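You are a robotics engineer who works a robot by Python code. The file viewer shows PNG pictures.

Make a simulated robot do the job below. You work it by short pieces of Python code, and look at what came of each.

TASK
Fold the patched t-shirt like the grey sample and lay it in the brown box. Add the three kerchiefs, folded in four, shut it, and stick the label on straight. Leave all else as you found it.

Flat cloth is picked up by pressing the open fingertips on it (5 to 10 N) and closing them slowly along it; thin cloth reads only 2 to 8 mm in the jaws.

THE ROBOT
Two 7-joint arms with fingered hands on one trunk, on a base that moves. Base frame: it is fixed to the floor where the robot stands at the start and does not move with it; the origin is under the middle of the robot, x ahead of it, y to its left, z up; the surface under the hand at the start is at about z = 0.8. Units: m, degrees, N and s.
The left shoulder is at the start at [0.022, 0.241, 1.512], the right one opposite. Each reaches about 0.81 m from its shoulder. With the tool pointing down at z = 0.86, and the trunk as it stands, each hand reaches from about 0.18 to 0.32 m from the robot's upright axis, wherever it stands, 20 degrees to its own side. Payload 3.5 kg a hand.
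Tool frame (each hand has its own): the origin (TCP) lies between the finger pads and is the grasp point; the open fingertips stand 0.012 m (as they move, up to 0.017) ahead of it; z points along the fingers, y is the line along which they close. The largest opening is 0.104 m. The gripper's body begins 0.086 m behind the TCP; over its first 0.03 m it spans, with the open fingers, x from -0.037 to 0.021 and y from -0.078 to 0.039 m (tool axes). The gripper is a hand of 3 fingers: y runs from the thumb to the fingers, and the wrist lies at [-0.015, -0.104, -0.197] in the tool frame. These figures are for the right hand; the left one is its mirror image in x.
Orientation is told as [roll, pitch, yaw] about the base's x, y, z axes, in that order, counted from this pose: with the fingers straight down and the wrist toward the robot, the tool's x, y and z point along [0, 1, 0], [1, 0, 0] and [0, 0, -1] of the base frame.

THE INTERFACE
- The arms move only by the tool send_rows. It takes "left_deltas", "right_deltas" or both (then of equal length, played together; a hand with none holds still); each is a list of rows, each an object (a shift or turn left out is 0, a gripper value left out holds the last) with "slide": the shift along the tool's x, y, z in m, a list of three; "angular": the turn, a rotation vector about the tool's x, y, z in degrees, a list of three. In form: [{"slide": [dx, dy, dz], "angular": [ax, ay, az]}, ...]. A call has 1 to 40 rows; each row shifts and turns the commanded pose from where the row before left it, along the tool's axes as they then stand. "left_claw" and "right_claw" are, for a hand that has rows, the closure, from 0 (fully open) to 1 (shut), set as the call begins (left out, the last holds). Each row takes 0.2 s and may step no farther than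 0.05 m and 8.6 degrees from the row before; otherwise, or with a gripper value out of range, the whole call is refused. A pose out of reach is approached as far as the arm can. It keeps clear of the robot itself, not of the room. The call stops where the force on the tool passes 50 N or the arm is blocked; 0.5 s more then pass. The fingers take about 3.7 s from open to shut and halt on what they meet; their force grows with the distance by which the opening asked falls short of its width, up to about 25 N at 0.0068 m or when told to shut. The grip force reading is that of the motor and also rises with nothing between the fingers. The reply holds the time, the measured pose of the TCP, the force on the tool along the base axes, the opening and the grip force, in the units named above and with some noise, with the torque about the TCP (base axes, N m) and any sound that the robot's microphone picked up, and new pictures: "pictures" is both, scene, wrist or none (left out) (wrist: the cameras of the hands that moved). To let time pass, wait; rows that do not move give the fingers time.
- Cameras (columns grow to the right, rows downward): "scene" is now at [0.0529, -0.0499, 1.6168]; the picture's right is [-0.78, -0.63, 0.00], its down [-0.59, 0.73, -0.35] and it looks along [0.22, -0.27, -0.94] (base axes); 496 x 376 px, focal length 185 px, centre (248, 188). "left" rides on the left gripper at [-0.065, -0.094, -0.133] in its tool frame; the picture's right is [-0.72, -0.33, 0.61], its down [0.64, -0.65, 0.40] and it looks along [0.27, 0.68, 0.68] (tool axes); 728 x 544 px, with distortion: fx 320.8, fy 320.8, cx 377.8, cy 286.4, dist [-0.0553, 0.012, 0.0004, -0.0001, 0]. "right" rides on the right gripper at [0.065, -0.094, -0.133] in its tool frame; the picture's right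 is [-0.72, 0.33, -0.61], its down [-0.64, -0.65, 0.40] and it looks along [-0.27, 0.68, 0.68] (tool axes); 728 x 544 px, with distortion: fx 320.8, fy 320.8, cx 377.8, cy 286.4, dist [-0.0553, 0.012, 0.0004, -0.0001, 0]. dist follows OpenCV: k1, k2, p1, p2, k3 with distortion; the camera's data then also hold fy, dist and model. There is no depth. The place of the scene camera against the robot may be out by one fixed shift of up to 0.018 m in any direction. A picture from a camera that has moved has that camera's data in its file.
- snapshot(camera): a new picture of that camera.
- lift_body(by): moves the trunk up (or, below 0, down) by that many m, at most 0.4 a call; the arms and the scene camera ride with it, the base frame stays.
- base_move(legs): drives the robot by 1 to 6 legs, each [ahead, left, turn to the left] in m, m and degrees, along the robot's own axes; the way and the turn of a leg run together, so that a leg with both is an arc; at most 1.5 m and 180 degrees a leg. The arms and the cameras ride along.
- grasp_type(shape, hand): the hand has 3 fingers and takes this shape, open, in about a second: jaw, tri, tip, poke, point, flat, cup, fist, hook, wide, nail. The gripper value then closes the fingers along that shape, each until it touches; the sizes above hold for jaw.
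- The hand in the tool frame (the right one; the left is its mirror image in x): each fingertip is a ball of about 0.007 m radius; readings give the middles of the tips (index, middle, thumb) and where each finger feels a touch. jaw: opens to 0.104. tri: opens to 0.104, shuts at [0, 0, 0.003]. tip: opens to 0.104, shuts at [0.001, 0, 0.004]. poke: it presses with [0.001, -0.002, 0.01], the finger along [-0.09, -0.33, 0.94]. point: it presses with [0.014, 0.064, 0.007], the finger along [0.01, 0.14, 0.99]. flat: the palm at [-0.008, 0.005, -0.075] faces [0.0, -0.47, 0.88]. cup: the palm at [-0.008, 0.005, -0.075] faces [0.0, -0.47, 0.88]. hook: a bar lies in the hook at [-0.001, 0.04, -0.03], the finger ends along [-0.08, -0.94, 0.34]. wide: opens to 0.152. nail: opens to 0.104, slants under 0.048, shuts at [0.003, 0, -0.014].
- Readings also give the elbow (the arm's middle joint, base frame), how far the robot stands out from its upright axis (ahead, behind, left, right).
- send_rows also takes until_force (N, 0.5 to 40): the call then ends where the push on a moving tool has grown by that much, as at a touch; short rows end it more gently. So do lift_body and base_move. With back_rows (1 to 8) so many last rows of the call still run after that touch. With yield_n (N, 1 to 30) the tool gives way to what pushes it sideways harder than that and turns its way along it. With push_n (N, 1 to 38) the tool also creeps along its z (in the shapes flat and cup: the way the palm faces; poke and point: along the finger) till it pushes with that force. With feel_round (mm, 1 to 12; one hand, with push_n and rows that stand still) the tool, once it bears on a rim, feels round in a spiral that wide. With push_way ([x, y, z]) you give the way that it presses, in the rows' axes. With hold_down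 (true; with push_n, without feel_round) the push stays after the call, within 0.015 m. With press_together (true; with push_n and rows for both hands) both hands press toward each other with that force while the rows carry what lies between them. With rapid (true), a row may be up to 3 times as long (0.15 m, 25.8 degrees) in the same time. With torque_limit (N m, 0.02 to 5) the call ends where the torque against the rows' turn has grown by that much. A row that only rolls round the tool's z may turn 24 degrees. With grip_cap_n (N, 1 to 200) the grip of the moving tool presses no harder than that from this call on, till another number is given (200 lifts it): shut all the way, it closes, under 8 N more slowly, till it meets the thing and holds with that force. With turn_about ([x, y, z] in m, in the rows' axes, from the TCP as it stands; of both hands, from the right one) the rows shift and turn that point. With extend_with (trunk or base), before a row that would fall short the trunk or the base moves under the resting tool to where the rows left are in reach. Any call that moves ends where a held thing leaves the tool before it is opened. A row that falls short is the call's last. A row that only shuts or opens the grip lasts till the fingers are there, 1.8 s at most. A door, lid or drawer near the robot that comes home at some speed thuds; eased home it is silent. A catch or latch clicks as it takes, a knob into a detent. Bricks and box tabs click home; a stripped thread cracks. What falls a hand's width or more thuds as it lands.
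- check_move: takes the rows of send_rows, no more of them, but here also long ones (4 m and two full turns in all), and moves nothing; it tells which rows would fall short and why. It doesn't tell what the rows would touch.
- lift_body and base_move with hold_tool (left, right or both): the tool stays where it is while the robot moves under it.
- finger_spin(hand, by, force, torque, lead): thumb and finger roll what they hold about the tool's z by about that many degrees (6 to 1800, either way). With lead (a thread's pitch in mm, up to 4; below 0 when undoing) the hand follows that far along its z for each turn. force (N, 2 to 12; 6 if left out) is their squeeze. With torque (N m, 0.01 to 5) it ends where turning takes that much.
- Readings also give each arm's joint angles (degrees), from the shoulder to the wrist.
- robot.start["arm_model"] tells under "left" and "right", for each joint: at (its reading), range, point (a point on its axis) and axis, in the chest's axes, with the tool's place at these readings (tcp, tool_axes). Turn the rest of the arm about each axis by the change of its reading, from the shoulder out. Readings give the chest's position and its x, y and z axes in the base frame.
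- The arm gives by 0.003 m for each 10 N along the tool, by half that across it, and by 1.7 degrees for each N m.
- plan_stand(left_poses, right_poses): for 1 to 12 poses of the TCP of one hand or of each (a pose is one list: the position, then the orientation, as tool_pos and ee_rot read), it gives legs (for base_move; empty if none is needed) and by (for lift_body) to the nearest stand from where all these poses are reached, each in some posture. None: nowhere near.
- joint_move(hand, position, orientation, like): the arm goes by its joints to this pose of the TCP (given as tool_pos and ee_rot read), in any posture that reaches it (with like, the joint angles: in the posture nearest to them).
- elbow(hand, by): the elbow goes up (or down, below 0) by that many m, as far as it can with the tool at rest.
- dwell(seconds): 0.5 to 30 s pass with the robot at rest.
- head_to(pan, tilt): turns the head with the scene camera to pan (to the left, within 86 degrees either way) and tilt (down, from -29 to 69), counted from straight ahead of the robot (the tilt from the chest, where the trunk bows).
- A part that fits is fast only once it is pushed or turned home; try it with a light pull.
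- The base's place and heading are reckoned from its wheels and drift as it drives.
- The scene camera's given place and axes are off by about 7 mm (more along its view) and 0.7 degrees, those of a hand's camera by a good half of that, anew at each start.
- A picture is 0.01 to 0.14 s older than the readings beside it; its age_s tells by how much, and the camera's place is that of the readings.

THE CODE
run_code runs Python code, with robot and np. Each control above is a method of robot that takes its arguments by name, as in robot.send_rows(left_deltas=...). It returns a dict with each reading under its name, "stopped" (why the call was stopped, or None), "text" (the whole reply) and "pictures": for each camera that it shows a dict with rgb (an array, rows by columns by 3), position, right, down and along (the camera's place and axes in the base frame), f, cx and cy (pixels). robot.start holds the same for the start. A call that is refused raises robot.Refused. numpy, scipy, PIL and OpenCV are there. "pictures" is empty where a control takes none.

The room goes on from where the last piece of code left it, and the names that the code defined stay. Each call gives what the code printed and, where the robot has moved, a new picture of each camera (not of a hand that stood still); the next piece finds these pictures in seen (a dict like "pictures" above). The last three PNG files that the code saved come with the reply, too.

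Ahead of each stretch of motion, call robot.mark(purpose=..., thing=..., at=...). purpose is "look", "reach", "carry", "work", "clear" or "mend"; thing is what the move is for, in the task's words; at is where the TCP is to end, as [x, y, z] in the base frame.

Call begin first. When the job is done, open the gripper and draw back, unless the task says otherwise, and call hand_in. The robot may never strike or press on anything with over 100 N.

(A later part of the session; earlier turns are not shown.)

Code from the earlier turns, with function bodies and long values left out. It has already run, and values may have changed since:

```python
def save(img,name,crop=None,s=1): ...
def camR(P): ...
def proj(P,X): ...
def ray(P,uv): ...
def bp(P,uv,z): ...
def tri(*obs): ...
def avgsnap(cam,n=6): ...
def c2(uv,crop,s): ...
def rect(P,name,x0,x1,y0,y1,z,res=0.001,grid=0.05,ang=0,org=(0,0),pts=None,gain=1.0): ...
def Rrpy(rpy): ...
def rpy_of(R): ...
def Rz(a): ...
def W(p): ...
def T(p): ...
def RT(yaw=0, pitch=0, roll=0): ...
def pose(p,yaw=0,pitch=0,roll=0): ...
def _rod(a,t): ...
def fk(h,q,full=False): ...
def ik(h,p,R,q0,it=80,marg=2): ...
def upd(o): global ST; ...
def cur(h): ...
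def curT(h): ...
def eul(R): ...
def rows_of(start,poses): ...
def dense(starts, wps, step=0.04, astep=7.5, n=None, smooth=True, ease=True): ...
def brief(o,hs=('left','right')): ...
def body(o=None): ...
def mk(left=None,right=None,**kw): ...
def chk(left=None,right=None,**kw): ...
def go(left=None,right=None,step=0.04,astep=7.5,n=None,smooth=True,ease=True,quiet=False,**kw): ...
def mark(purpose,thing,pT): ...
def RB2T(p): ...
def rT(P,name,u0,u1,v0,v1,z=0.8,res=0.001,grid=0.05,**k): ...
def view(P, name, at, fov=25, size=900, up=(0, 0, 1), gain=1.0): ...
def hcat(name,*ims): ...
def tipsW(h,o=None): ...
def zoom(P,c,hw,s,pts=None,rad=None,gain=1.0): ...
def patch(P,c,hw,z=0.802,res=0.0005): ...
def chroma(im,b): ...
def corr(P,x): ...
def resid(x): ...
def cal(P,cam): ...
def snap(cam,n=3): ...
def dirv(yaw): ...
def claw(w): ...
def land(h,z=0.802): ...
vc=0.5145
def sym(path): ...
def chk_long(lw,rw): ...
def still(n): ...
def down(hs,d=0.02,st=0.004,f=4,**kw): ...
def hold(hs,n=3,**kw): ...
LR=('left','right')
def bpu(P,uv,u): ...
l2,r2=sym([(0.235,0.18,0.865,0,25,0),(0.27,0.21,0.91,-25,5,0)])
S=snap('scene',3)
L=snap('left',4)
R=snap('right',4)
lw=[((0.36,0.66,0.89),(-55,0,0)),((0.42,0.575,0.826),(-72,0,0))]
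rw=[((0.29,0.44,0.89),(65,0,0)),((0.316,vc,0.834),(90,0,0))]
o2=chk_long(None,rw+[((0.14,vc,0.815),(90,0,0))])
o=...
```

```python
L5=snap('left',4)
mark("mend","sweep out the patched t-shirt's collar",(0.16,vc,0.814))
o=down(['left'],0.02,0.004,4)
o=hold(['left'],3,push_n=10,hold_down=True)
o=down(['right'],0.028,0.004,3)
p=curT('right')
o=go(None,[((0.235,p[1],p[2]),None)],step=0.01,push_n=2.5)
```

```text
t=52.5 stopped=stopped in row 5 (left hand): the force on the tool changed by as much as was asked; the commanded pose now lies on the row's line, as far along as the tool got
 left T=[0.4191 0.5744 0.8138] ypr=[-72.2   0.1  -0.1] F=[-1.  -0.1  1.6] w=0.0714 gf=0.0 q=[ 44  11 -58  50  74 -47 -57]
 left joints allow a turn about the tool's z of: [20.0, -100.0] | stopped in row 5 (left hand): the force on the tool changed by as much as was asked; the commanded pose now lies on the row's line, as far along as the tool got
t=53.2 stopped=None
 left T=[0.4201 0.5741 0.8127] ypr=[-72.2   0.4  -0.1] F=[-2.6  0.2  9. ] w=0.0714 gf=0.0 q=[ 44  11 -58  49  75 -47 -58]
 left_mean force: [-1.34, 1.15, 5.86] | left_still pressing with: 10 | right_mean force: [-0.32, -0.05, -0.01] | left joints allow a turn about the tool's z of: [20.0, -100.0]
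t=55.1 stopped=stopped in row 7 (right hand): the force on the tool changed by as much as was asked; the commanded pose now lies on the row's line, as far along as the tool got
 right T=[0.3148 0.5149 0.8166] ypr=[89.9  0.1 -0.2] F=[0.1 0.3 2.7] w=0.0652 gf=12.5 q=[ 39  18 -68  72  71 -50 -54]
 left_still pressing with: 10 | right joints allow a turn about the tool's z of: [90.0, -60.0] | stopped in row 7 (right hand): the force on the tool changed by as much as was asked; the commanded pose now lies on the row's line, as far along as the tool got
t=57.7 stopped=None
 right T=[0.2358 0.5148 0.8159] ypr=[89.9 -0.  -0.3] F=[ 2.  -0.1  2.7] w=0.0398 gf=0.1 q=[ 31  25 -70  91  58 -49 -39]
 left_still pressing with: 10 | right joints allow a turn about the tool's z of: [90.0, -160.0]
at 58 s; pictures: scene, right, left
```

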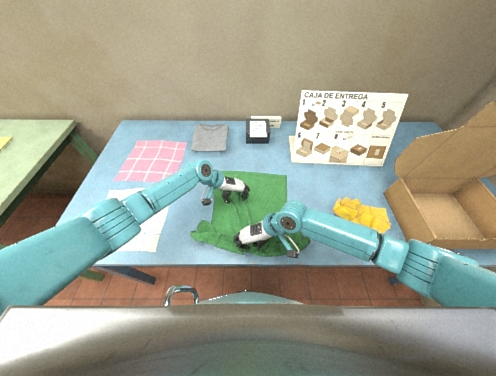

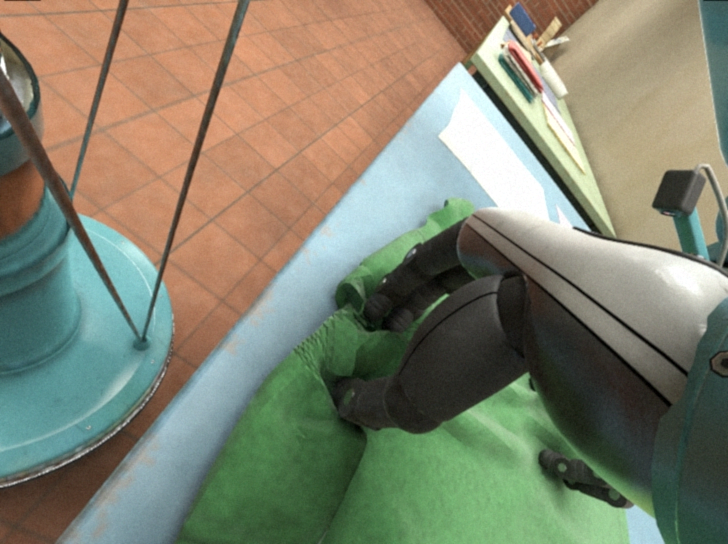

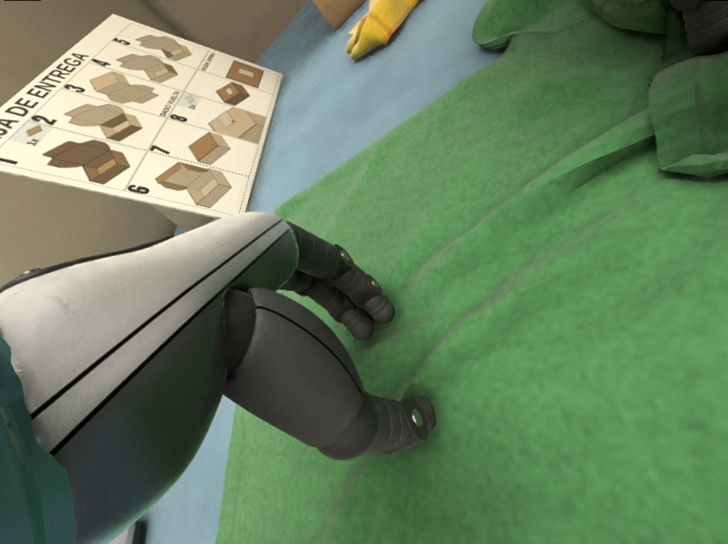

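```python
print(o['text'])
S=snap('scene',4); rT(S,'a.png',0.1,0.7,0.2,0.85,z=0.805,res=0.0007)
L=snap('left',3);R=snap('right',3)
save(R,'b.png',(170,170,570,544),2.6); save(L,'c.png',(428,0,728,260),3)
```

```text
clock: 57.7
left_tool_pos: [0.6156, 0.3563, 0.8129]
left_ee_rot: [-0.1, -0.3, -95.8]
left_wrist_force: [-0.7, 0.7, 8.9]
left_still pressing with: 10
left_wrist_torque: [0.04, 0.02, 0.0]
left_width: 0.0521
left_finger_force: 3.5
left_shape: jaw
left_fingertips: [[-0.006, 0.0321, 0.0038], [0.0105, 0.034, 0.0026], [0.0, -0.031, 0.0033]]
left_joint angles: [44.5, 11.0, -58.0, 48.7, 74.8, -46.8, -57.6]
left_elbow: [0.48, 0.661, 1.116]
right_tool_pos: [0.4228, 0.3766, 0.8159]
right_ee_rot: [-0.3, 0.0, 66.2]
right_wrist_force: [1.8, -0.9, 2.7]
right_wrist_torque: [0.03, 0.0, 0.02]
right_width: 0.0398
right_finger_force: 0.1
right_shape: jaw
right_fingertips: [[0.0048, 0.0271, 0.0032], [-0.0105, 0.0257, 0.0052], [-0.0012, -0.0285, 0.0032]]
right_joint angles: [31.2, 24.9, -70.5, 91.2, 58.0, -48.7, -39.0]
right_elbow: [0.169, 0.124, 1.084]
right joints allow a turn about the tool's z of: [90.0, -160.0]
trunk travel left (down, up): [-0.425, 0.329]
robot x, y, heading: [0.1397, 0.5118, -24.0]
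stands out: [0.54, 0.24, 0.35, 0.41]
chest position: [0.1573, 0.5044, 1.3312]
chest axes: [[0.9138, -0.4031, -0.0487], [0.4036, 0.9149, 0.0], [0.0445, -0.0197, 0.9988]]
head pan, tilt: [0.1, 55.1]
at 58 s; pictures: a.png, b.png, c.png
```

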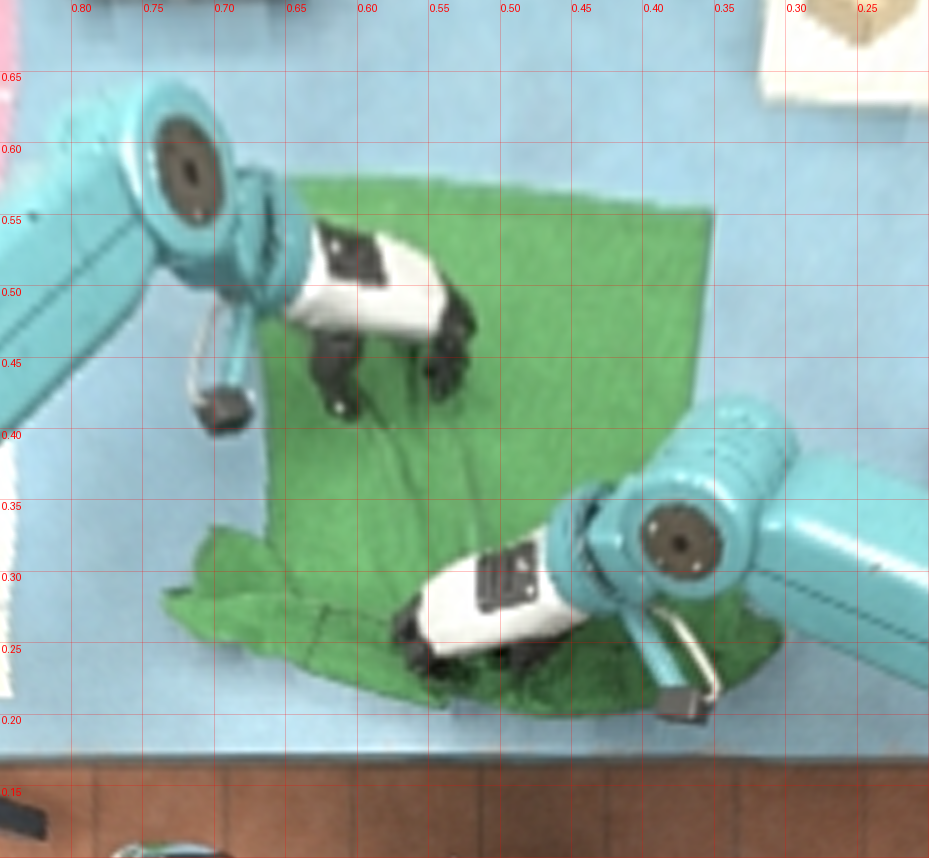

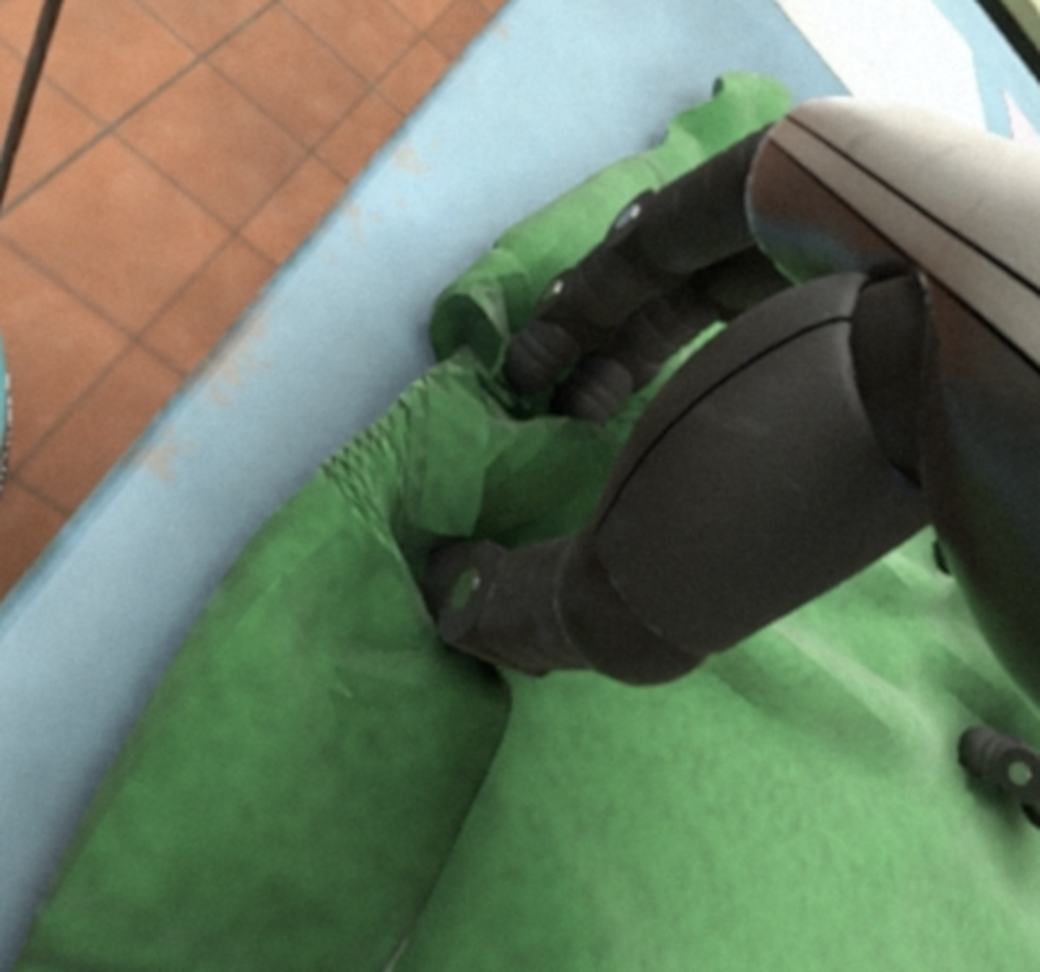

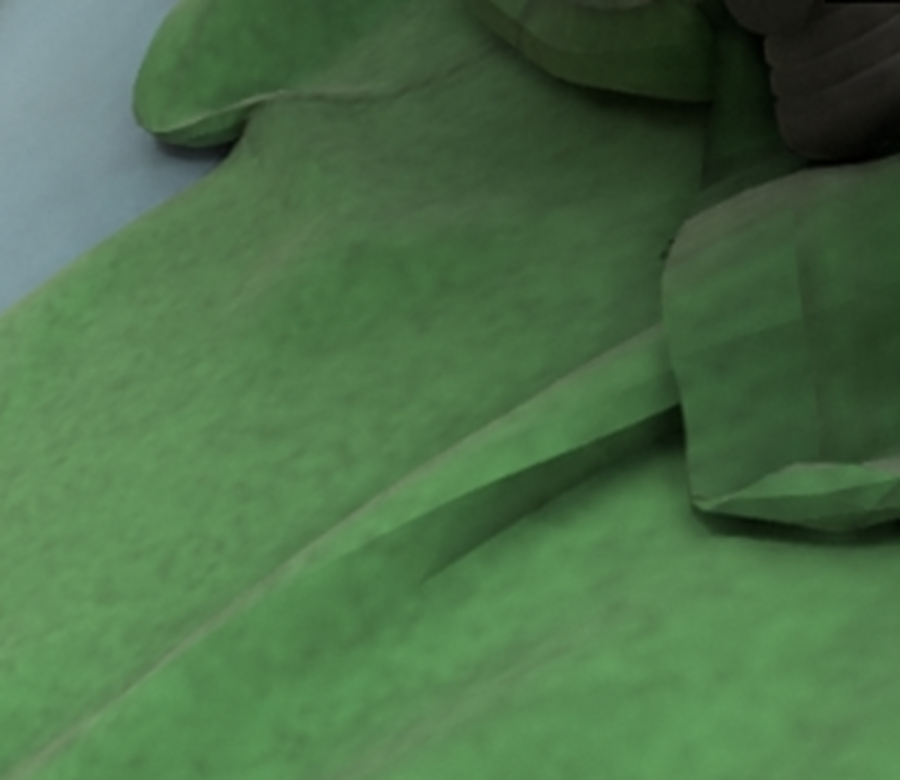

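```python
p=curT('right')
o=go(None,[((0.155,p[1],p[2]),None)],step=0.008,push_n=2.0,right_claw=claw(0.085))
print(o['left_width'],o['left_finger_force'])
S=snap('scene',3); rT(S,'a.png',0.1,0.7,0.2,0.85,z=0.805,res=0.0007)
```

```text
t=61.0 stopped=None
 right T=[0.1541 0.5149 0.8142] ypr=[89.9 -0.  -0.2] F=[0.7 0.1 0.3] w=0.0431 gf=0.2 q=[ 22  29 -72 104  43 -49 -28]
 left_still pressing with: 10 | right joints allow a turn about the tool's z of: [70.0, -210.0]
0.0473 1.3
at 62 s; pictures: scene, right, a.png
```

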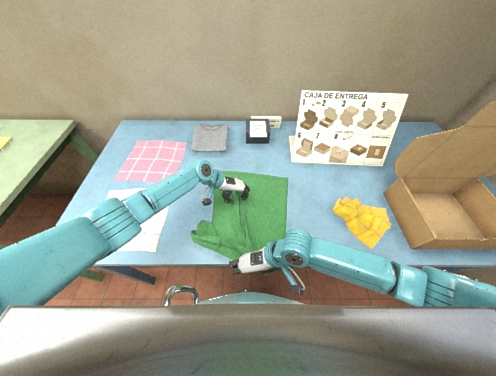

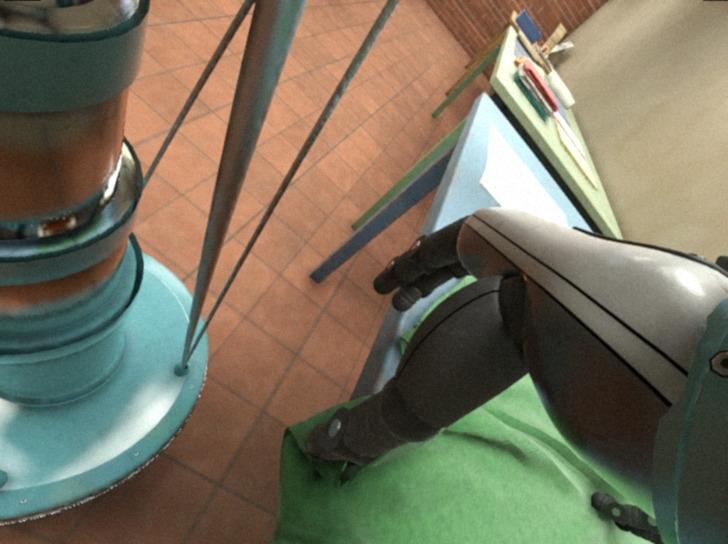

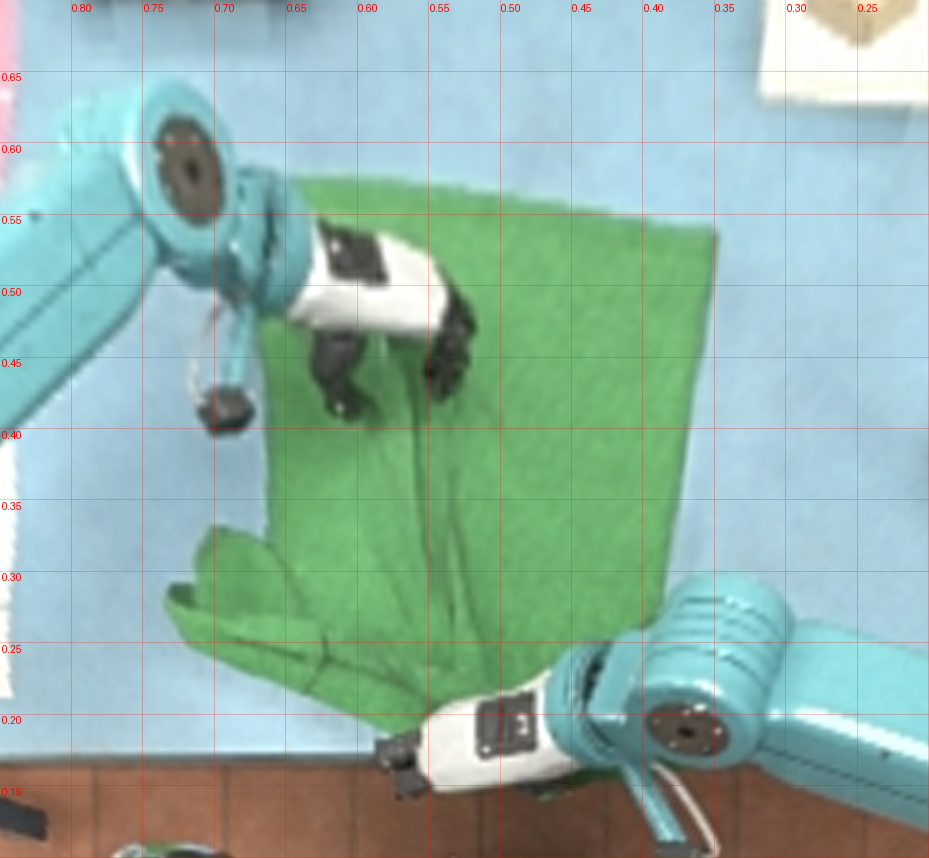

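```python
print(o['right_fingertips'],o['right_width'],o['left_fingertips'])
mark("mend","the patched t-shirt's folded-back left shoulder",(0.27,0.58,0.90))
o=go(None,[((0.15,0.515,0.86),None),((0.25,0.56,0.90),None)],step=0.025,right_claw=claw(0.085))
print(o['right_fingertips'],o['left_width'],o['left_finger_force'],o['left_fingertips'])
S=snap('scene',3); rT(S,'a.png',0.1,0.7,0.2,0.85,z=0.805,res=0.0007)
R=snap('right',3); rT(R,'b.png',0.1,0.45,0.35,0.8,z=0.805,res=0.0005)
```

```text
[[0.005, 0.0289, 0.0044], [-0.0114, 0.0297, 0.0036], [-0.0011, -0.0301, 0.003]] 0.0431 [[-0.0061, 0.0291, 0.0031], [0.0117, 0.0295, 0.0028], [0.0006, -0.0327, 0.0032]]
t=63.8 stopped=None
 right T=[0.2505 0.5598 0.9003] ypr=[90.  -0.1  0. ] F=[-0.5  0.2  0.2] w=0.0857 gf=0.1 q=[ 37  20 -67  99  55 -62 -28]
 left_still pressing with: 10 | right joints allow a turn about the tool's z of: [90.0, -160.0]
[[0.0059, 0.049, 0.004], [-0.0112, 0.048, 0.0035], [-0.0003, -0.0502, 0.0031]] 0.0473 0.1 [[-0.0061, 0.0291, 0.0031], [0.0117, 0.0295, 0.0028], [0.0006, -0.0327, 0.0032]]
at 64 s; pictures: scene, right, a.png, b.png
```

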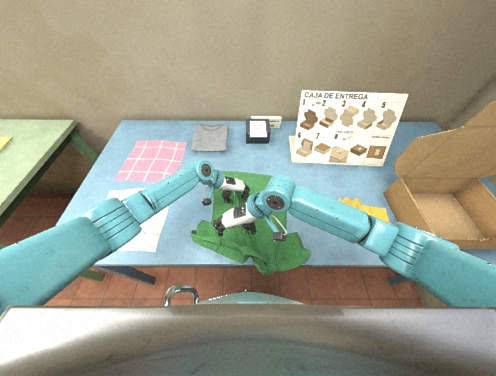

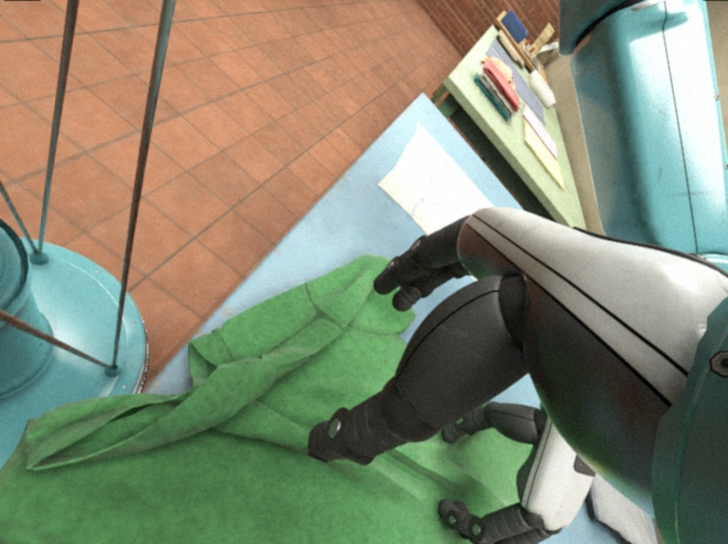

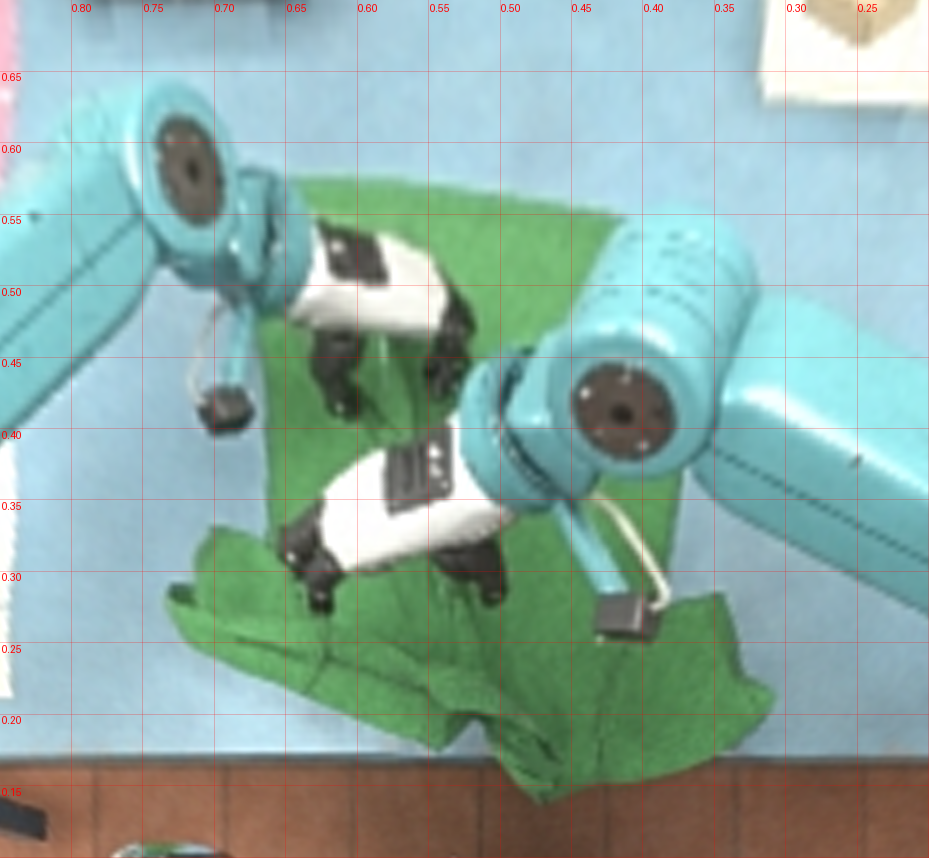

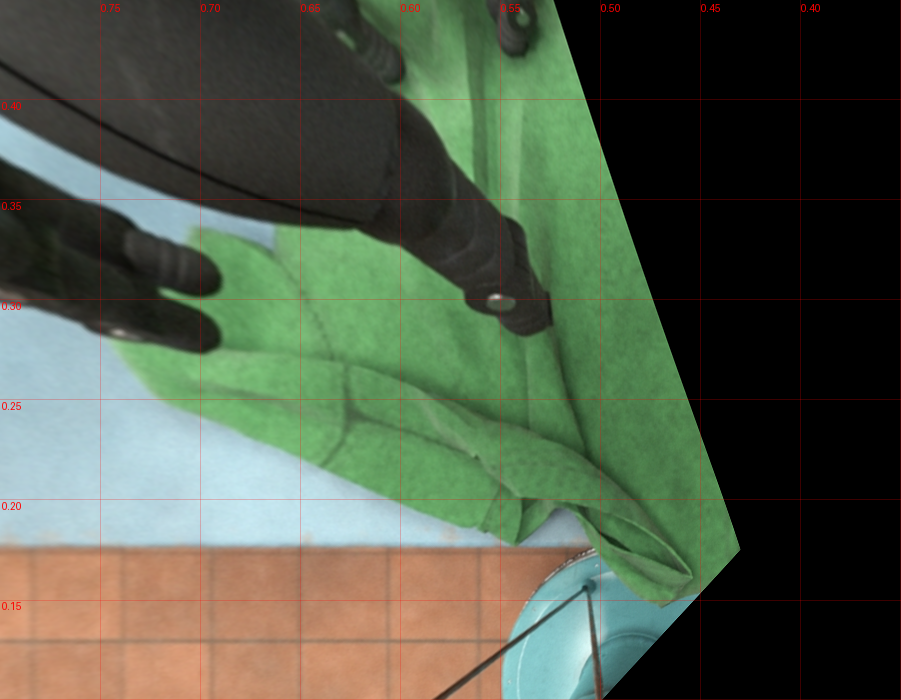

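```python
mark("mend","the patched t-shirt's hem corners, to draw it flat",(0.555,0.65,0.83))
lw=[((0.42,0.58,0.85),(-65,0,0)),((0.46,0.68,0.90),(10,0,0))]
rw=[((0.30,0.50,0.91),(70,0,0)),((0.43,0.34,0.90),(-10,0,0))]
o=go(lw,rw,left_claw=claw(0.028),right_claw=claw(0.028))
o=upd(robot.base_move(legs=[[0.075,0,0]])); body(); brief(o)
S=snap('scene',4); rT(S,'a.png',0.1,0.7,0.2,0.85,z=0.803,res=0.0007)
L=snap('left',3);R=snap('right',3)
```

```text
t=65.1 stopped=stopped in row 4 (left hand): the held thing left the tool; the commanded pose is now the measured one
 left T=[0.4188 0.583  0.8464] ypr=[-63.   -0.3   0. ] F=[ 0.1  0.  -0.3] w=0.0286 gf=0.1 q=[ 43  18 -59  66  63 -47 -33]
 right T=[0.3033 0.4962 0.91  ] ypr=[68.5  0.1  0.1] F=[-0.1 -0.   0.1] w=0.0302 gf=0.0 q=[ 33  28 -58 104  48 -60 -12]
 left joints allow a turn about the tool's z of: [40.0, -80.0] | right joints allow a turn about the tool's z of: [90.0, -170.0] | stopped in row 4 (left hand): the held thing left the tool; the commanded pose is now the measured one
base T [-0.005  0.524  0.   ] hd 0.1 chest T [0.015 0.525 1.331] axes [[0.9139, -0.403, -0.0487], [0.4034, 0.915, 0.0], [0.0446, -0.0197, 0.9988]] travel [-0.425, 0.329] out [0.54, 0.24, 0.39, 0.43] elbows [0.237 0.837 1.115] [0.189 0.166 1.098]
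t=66.6 stopped=None
 left T=[0.4913 0.5828 0.8467] ypr=[-63.1  -0.2  -0. ] F=[-0.5 -0.2  0.1] w=0.0291 gf=0.0 q=[ 43  18 -59  66  63 -47 -33]
 right T=[0.3759 0.4964 0.9102] ypr=[68.7  0.1  0. ] F=[-0.1 -0.1  0.1] w=0.0297 gf=0.0 q=[ 33  28 -58 104  48 -60 -12]
at 67 s; pictures: scene, right, left, a.png
```

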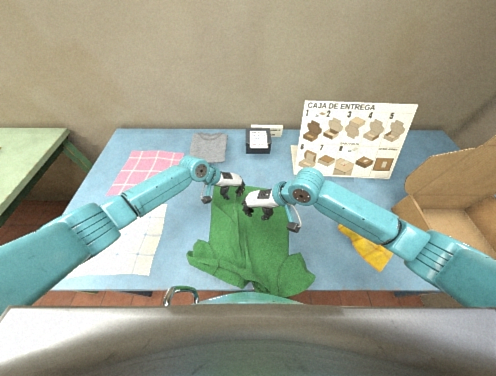

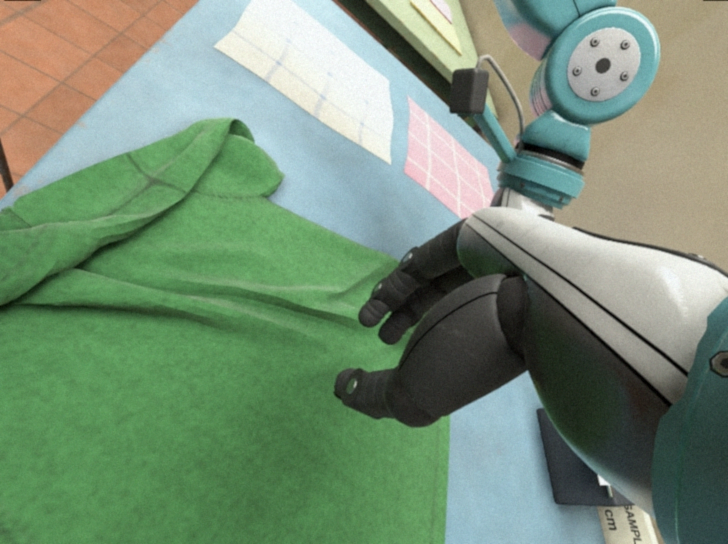

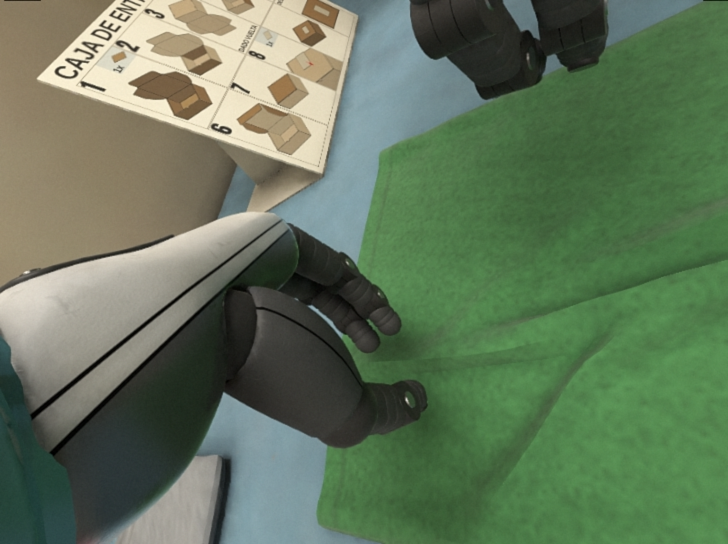

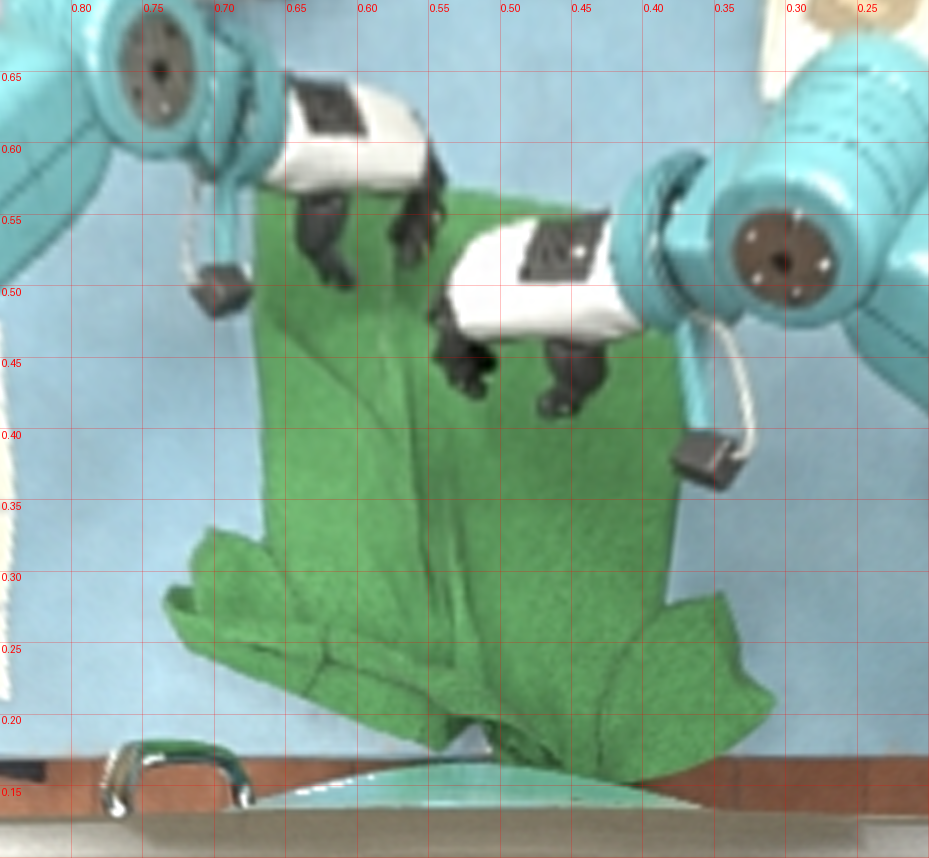

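```python
def bT(P,uv,z=0.803): return T(bp(P,uv,z))
cR=bT(L,(380,150))[0]; cL=bT(L,(317,524))[0]; print(cL,cR, bT(L,[(362,260),(330,450),(560,70),(450,540)]))
aL=43; aR=-50
pL=cL-0.034*dirv(aL); pR=cR-0.034*dirv(aR); print(pL,pR)
lw=[((0.52,0.62,0.86),(-10,0,0)),((pL[0],pL[1],0.826),(aL,0,0))]
rw=[((0.46,0.41,0.88),(10,0,0)),((pR[0],pR[1],0.826),(aR,0,0))]
o=chk(lw,rw)
o2=chk_long(lw+[((0.57,0.66,0.93),(aL,0,0)),((0.605,0.66,0.82),(45,0,0))],rw+[((0.55,0.37,0.93),(aR,0,0)),((0.605,0.37,0.82),(-45,0,0))])
```

```text
[0.5799 0.6702 0.803 ] [0.5418 0.3385 0.803 ] [[0.5564 0.4745 0.803 ]
 [0.5741 0.626  0.803 ]
 [0.3712 0.3742 0.803 ]
 [0.485  0.6654 0.803 ]]
[0.555 0.647 0.803] [0.52   0.3646 0.803 ]
17 rows: every row is in reach
left fingertips at the last pose, as now bent (base frame): [[0.79, 0.371, 0.822], [0.785, 0.387, 0.822], [0.748, 0.362, 0.823]]
right fingertips at the last pose, as now bent (base frame): [[0.634, 0.106, 0.822], [0.618, 0.101, 0.823], [0.617, 0.145, 0.823]]
left hand would fall short: row 4 (row 4: the arm is stretched; short by 0.025 m and 0.0 degrees; the last pose is in reach with the trunk moved by -0.1 m; with extend_with the robot looks for a place from which the rows are in reach)
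right hand would fall short: row 4 (row 4: the arm is stretched; short by 0.018 m and 1.0 degrees; the last pose is in reach with the trunk moved by -0.1 m; with extend_with the robot looks for a place from which the rows are in reach)
at 67 s; pictures: scene
```

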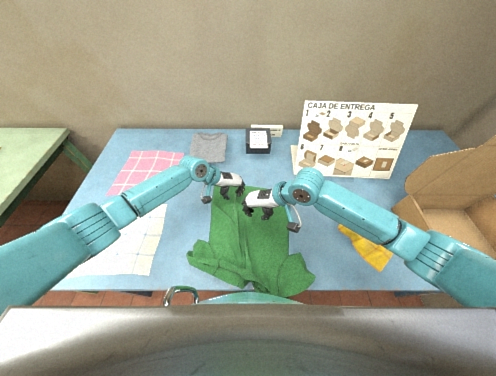

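```python
mark("mend","the patched t-shirt's right hem corner and left shoulder",(0.52,0.365,0.815))
o=upd(robot.lift_body(by=-0.07,hold_tool='both')); body()
lw=[((0.36,0.63,0.875),(-80,0,0)),((0.225,0.605,0.86),(-90,0,0)),((0.210,0.60,0.83),(-90,0,0))]
rw=[((0.44,0.42,0.89),(20,0,0)),((0.51,0.37,0.85),(-40,0,0)),((pR[0],pR[1],0.826),(aR,0,0))]
o=chk(lw,rw)
o2=chk_long(lw+[((0.168,0.615,0.814),(-90,0,0))],rw+[((0.59,0.36,0.82),(-45,0,0))])
if 'every row' in o['text']:
    o=go(lw,rw,left_claw=claw(0.002),right_claw=claw(0.028))
    L=snap('left',3);R=snap('right',3)
    hcat('a.png',zoom(L,(400,360),130,3,land('left',0.804),0.003,1.4),zoom(R,(355,350),100,4,land('right'),0.003,1.3))
```

```text
base T [-0.004  0.524  0.   ] hd 0.1 chest T [0.029 0.525 1.263] axes [[0.9116, -0.4019, -0.0865], [0.4034, 0.915, 0.0], [0.0792, -0.0349, 0.9963]] travel [-0.355, 0.399] out [0.54, 0.24, 0.42, 0.44] elbows [0.25  0.868 1.058] [0.215 0.159 1.042]
17 rows: every row is in reach
left fingertips at the last pose, as now bent (base frame): [[0.419, 0.449, 0.826], [0.435, 0.442, 0.826], [0.442, 0.486, 0.827]]
right fingertips at the last pose, as now bent (base frame): [[0.634, 0.107, 0.822], [0.618, 0.102, 0.823], [0.616, 0.146, 0.823]]
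every row is in reach
t=72.3 stopped=None
 left T=[0.2099 0.5996 0.8301] ypr=[-90.   -0.1  -0.1] F=[-0.6 -0.1  0.6] w=0.0000 gf=3.1 q=[ 22  46 -67 130  45 -57 -21]
 right T=[0.5194 0.3647 0.8265] ypr=[-50.   -0.1   0. ] F=[-0.1  0.1  0.6] w=0.0297 gf=0.1 q=[ 32   4 -37  80 -18 -96  80]
 left joints allow a turn about the tool's z of: [170.0, -40.0] | right joints allow a turn about the tool's z of: [60.0, -160.0]
at 72 s; pictures: scene, right, left, a.png
```

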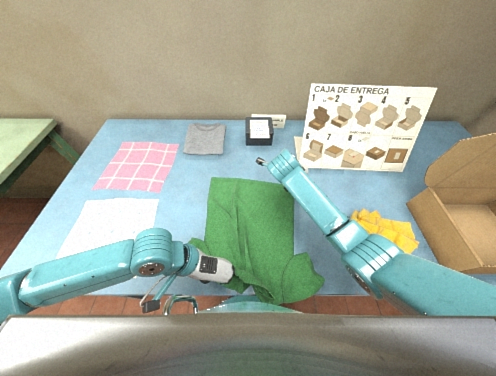

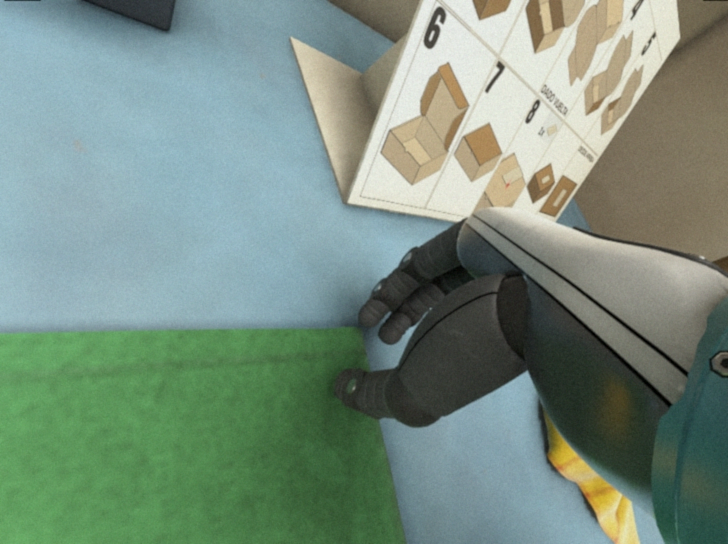

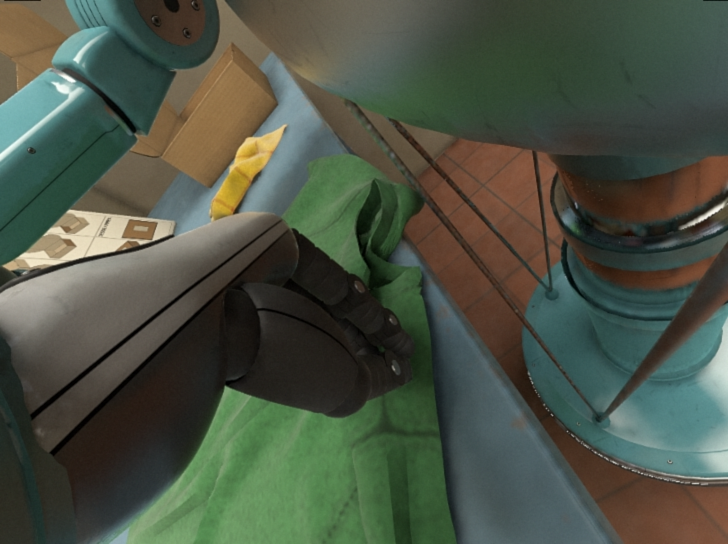

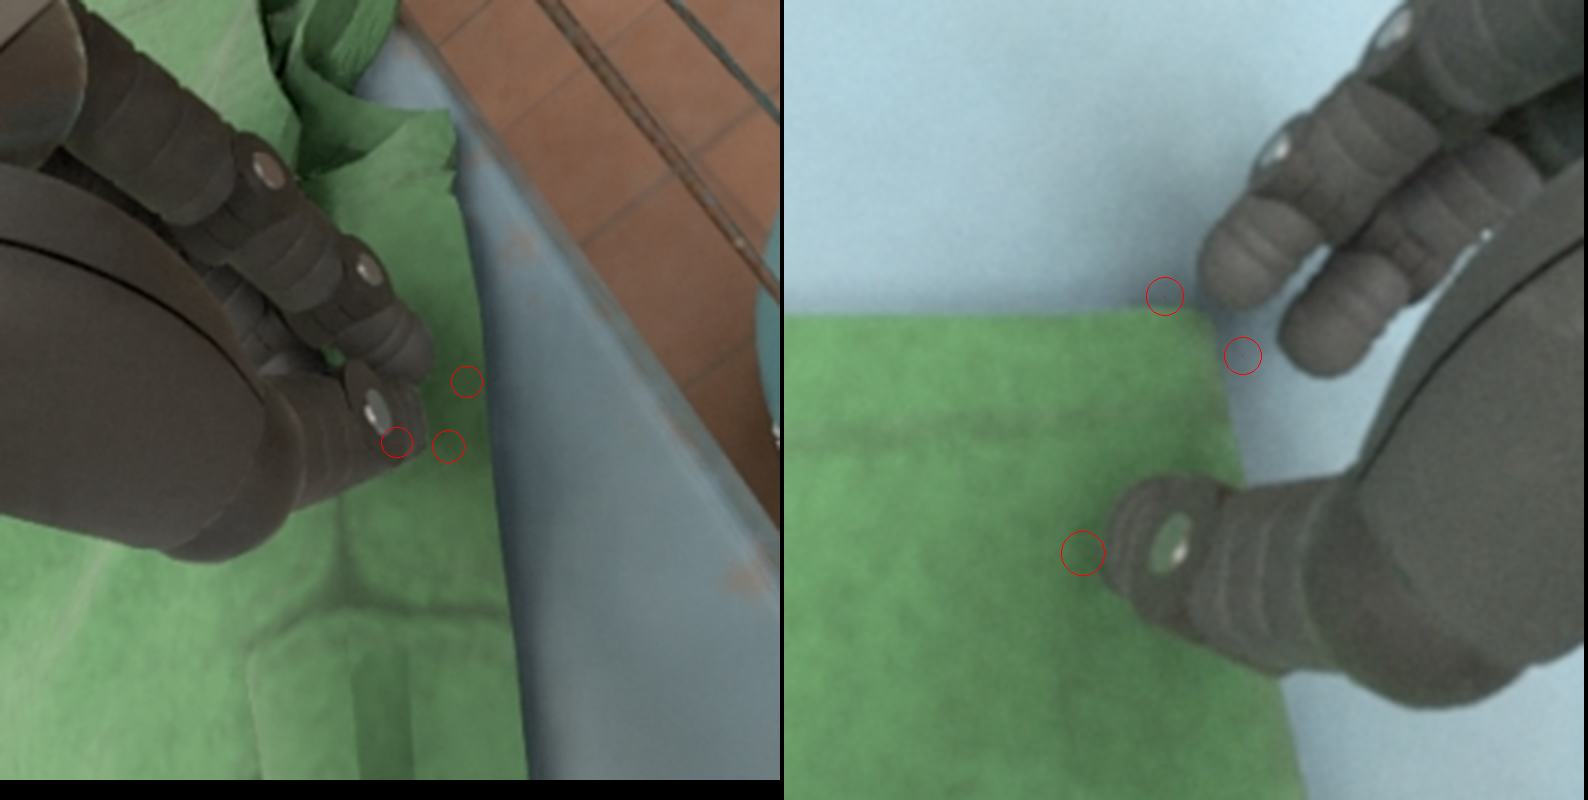

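```python
pL=cL-0.040*dirv(aL); pR=cR-0.041*dirv(aR)
mark("mend","the patched t-shirt's hem corners, to hang it and lay it flat",(pL[0],pL[1],0.813))
lw=[((0.25,0.61,0.875),(-75,0,0)),((0.46,0.63,0.875),(5,0,0)),((pL[0],pL[1],0.826),(aL,0,0))]
rw=[(None,None),(None,None),((pR[0],pR[1],0.826),(aR,0,0))]
o=go(lw,rw,left_claw=claw(0.03),right_claw=claw(0.03),astep=8.2)
L=snap('left',2);R=snap('right',2)
hcat('a.png',zoom(L,(400,360),100,4,land('left'),0.003,1.4),zoom(R,(355,350),100,4,land('right'),0.003,1.3))
```

```text
t=76.7 stopped=None
 left T=[0.5499 0.6424 0.8264] ypr=[43.  -0.  -0.3] F=[-0.6  0.2  0.3] w=0.0300 gf=0.1 q=[ 38  -1 -39  70 -16 -89  78]
 right T=[0.5158 0.3697 0.8251] ypr=[-49.9  -0.1   0. ] F=[ 0.4 -0.2  0.2] w=0.0314 gf=0.1 q=[ 32   4 -37  80 -18 -96  81]
 left joints allow a turn about the tool's z of: [140.0, -40.0] | right joints allow a turn about the tool's z of: [60.0, -170.0]
at 77 s; pictures: scene, right, left, a.png
```

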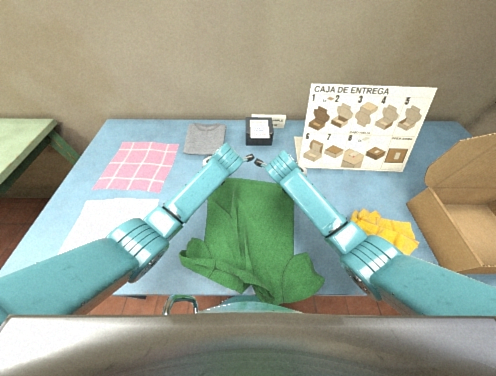

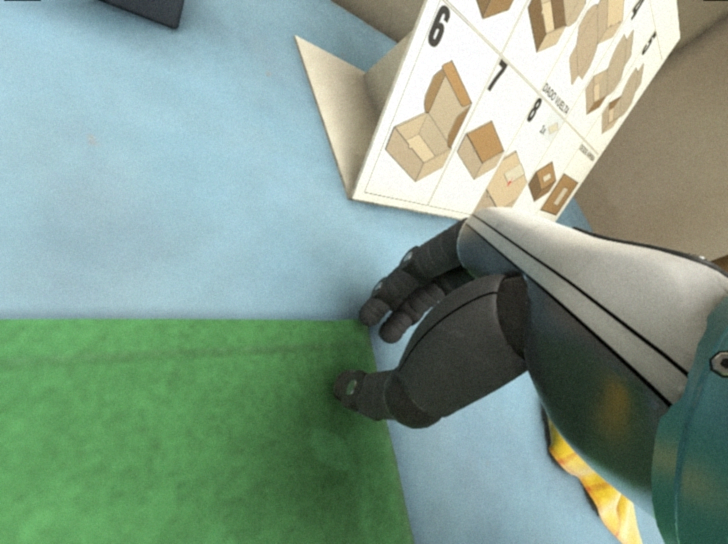

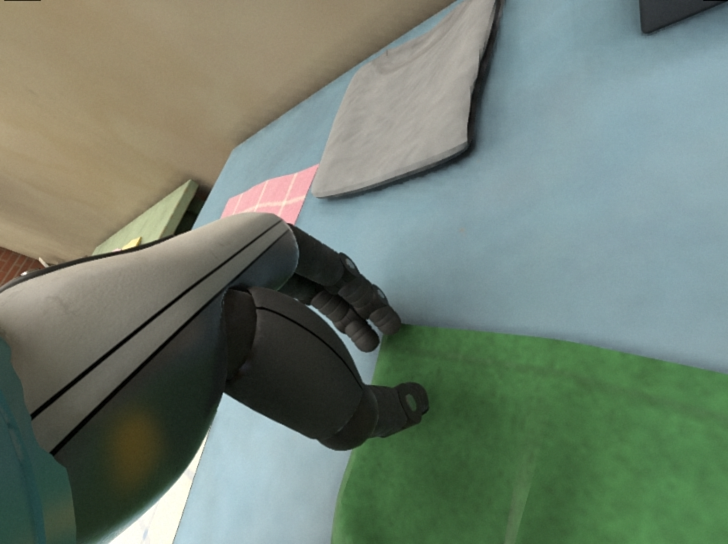

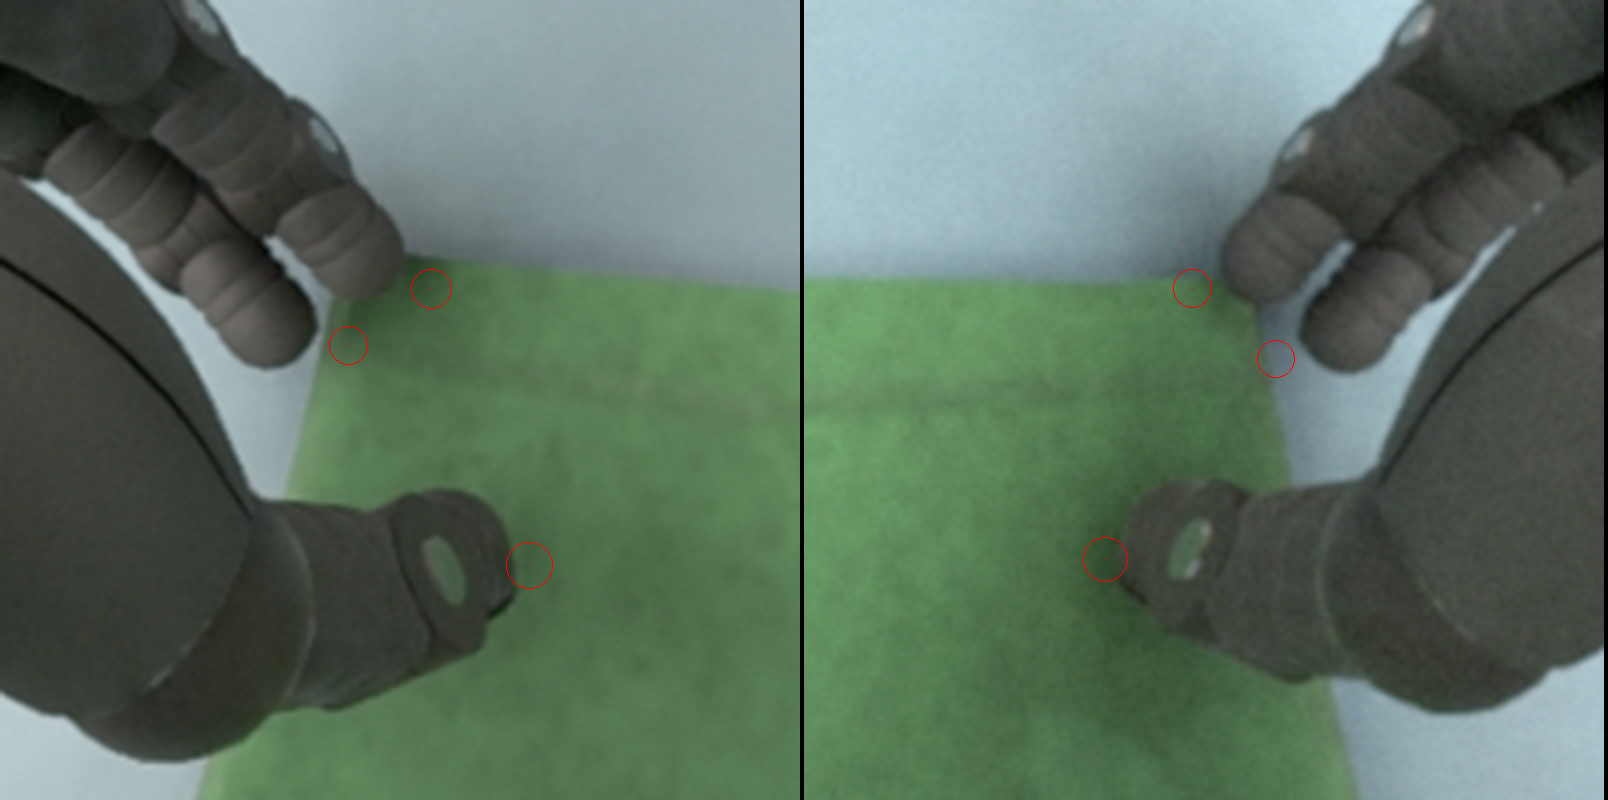

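```python
def pinch(tg,z=0.8155,f=7,n=8):
    # tg: {hand:(u,v) or None}; comes down, presses and closes
    w={}
    for h,t in tg.items():
        p=curT(h); t=p[:2] if t is None else t
        w[h]=[((t[0],t[1],z),None)]
    o=go(w.get('left'),w.get('right'),step=0.006,quiet=True)
    hs=list(tg)
    o=upd(robot.send_rows(**{h+'_deltas':still(3) for h in hs},push_n=f))
    print('pressed',[(h,round(float(curT(h)[2]),4),o[h+'_wrist_force'][2],o[h+'_width']) for h in hs])
    return hold(hs,n,push_n=f,**{h+'_claw':1.0 for h in hs})
p=curT('right')
o=pinch({'left':None,'right':(p[0]-0.002,p[1]+0.005)})
a,b=curT('left'),curT('right'); print(np.linalg.norm(a-b))
mark("mend","hang the patched t-shirt by its hem",(0.38,0.655,1.28))
o=go([((0.525,0.648,0.90),(38,5,0))],[((0.51,0.372,0.90),(-42,5,0))],step=0.02)
```

```text
pressed [('left', 0.813, 6.7, 0.0308), ('right', 0.8134, 7.5, 0.0294)]
t=82.2 stopped=None
 left T=[0.5511 0.6424 0.8135] ypr=[42.9 -0.  -0.4] F=[-2.6 -1.3  7.7] w=0.0000 gf=25.2 q=[ 38  -1 -39  66 -17 -86  79]
 right T=[0.5144 0.3758 0.8133] ypr=[-49.8  -0.1   0.3] F=[1.5 1.4 6.5] w=0.0000 gf=25.0 q=[ 32   3 -37  78 -19 -94  82]
 left_mean force: [-2.09, 0.07, 6.99] | right_mean force: [1.53, 0.93, 6.69] | left joints allow a turn about the tool's z of: [130.0, -40.0] | right joints allow a turn about the tool's z of: [60.0, -160.0]
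0.26911129667853056
t=83.7 stopped=None
 left T=[0.5247 0.6484 0.8968] ypr=[38.4  4.3  0.2] F=[ 2.   1.2 -0.4] w=0.0000 gf=16.3 q=[  35    3  -40   91  -19 -101   70]
 right T=[0.5089 0.3709 0.8969] ypr=[-41.5   5.3   0.3] F=[-2.  -1.6 -0.4] w=0.0000 gf=25.3 q=[  32    7  -39   97  -20 -103   71]
 left joints allow a turn about the tool's z of: [180.0, -80.0] | right joints allow a turn about the tool's z of: [40.0, -210.0]
at 84 s; pictures: scene, right, left
```

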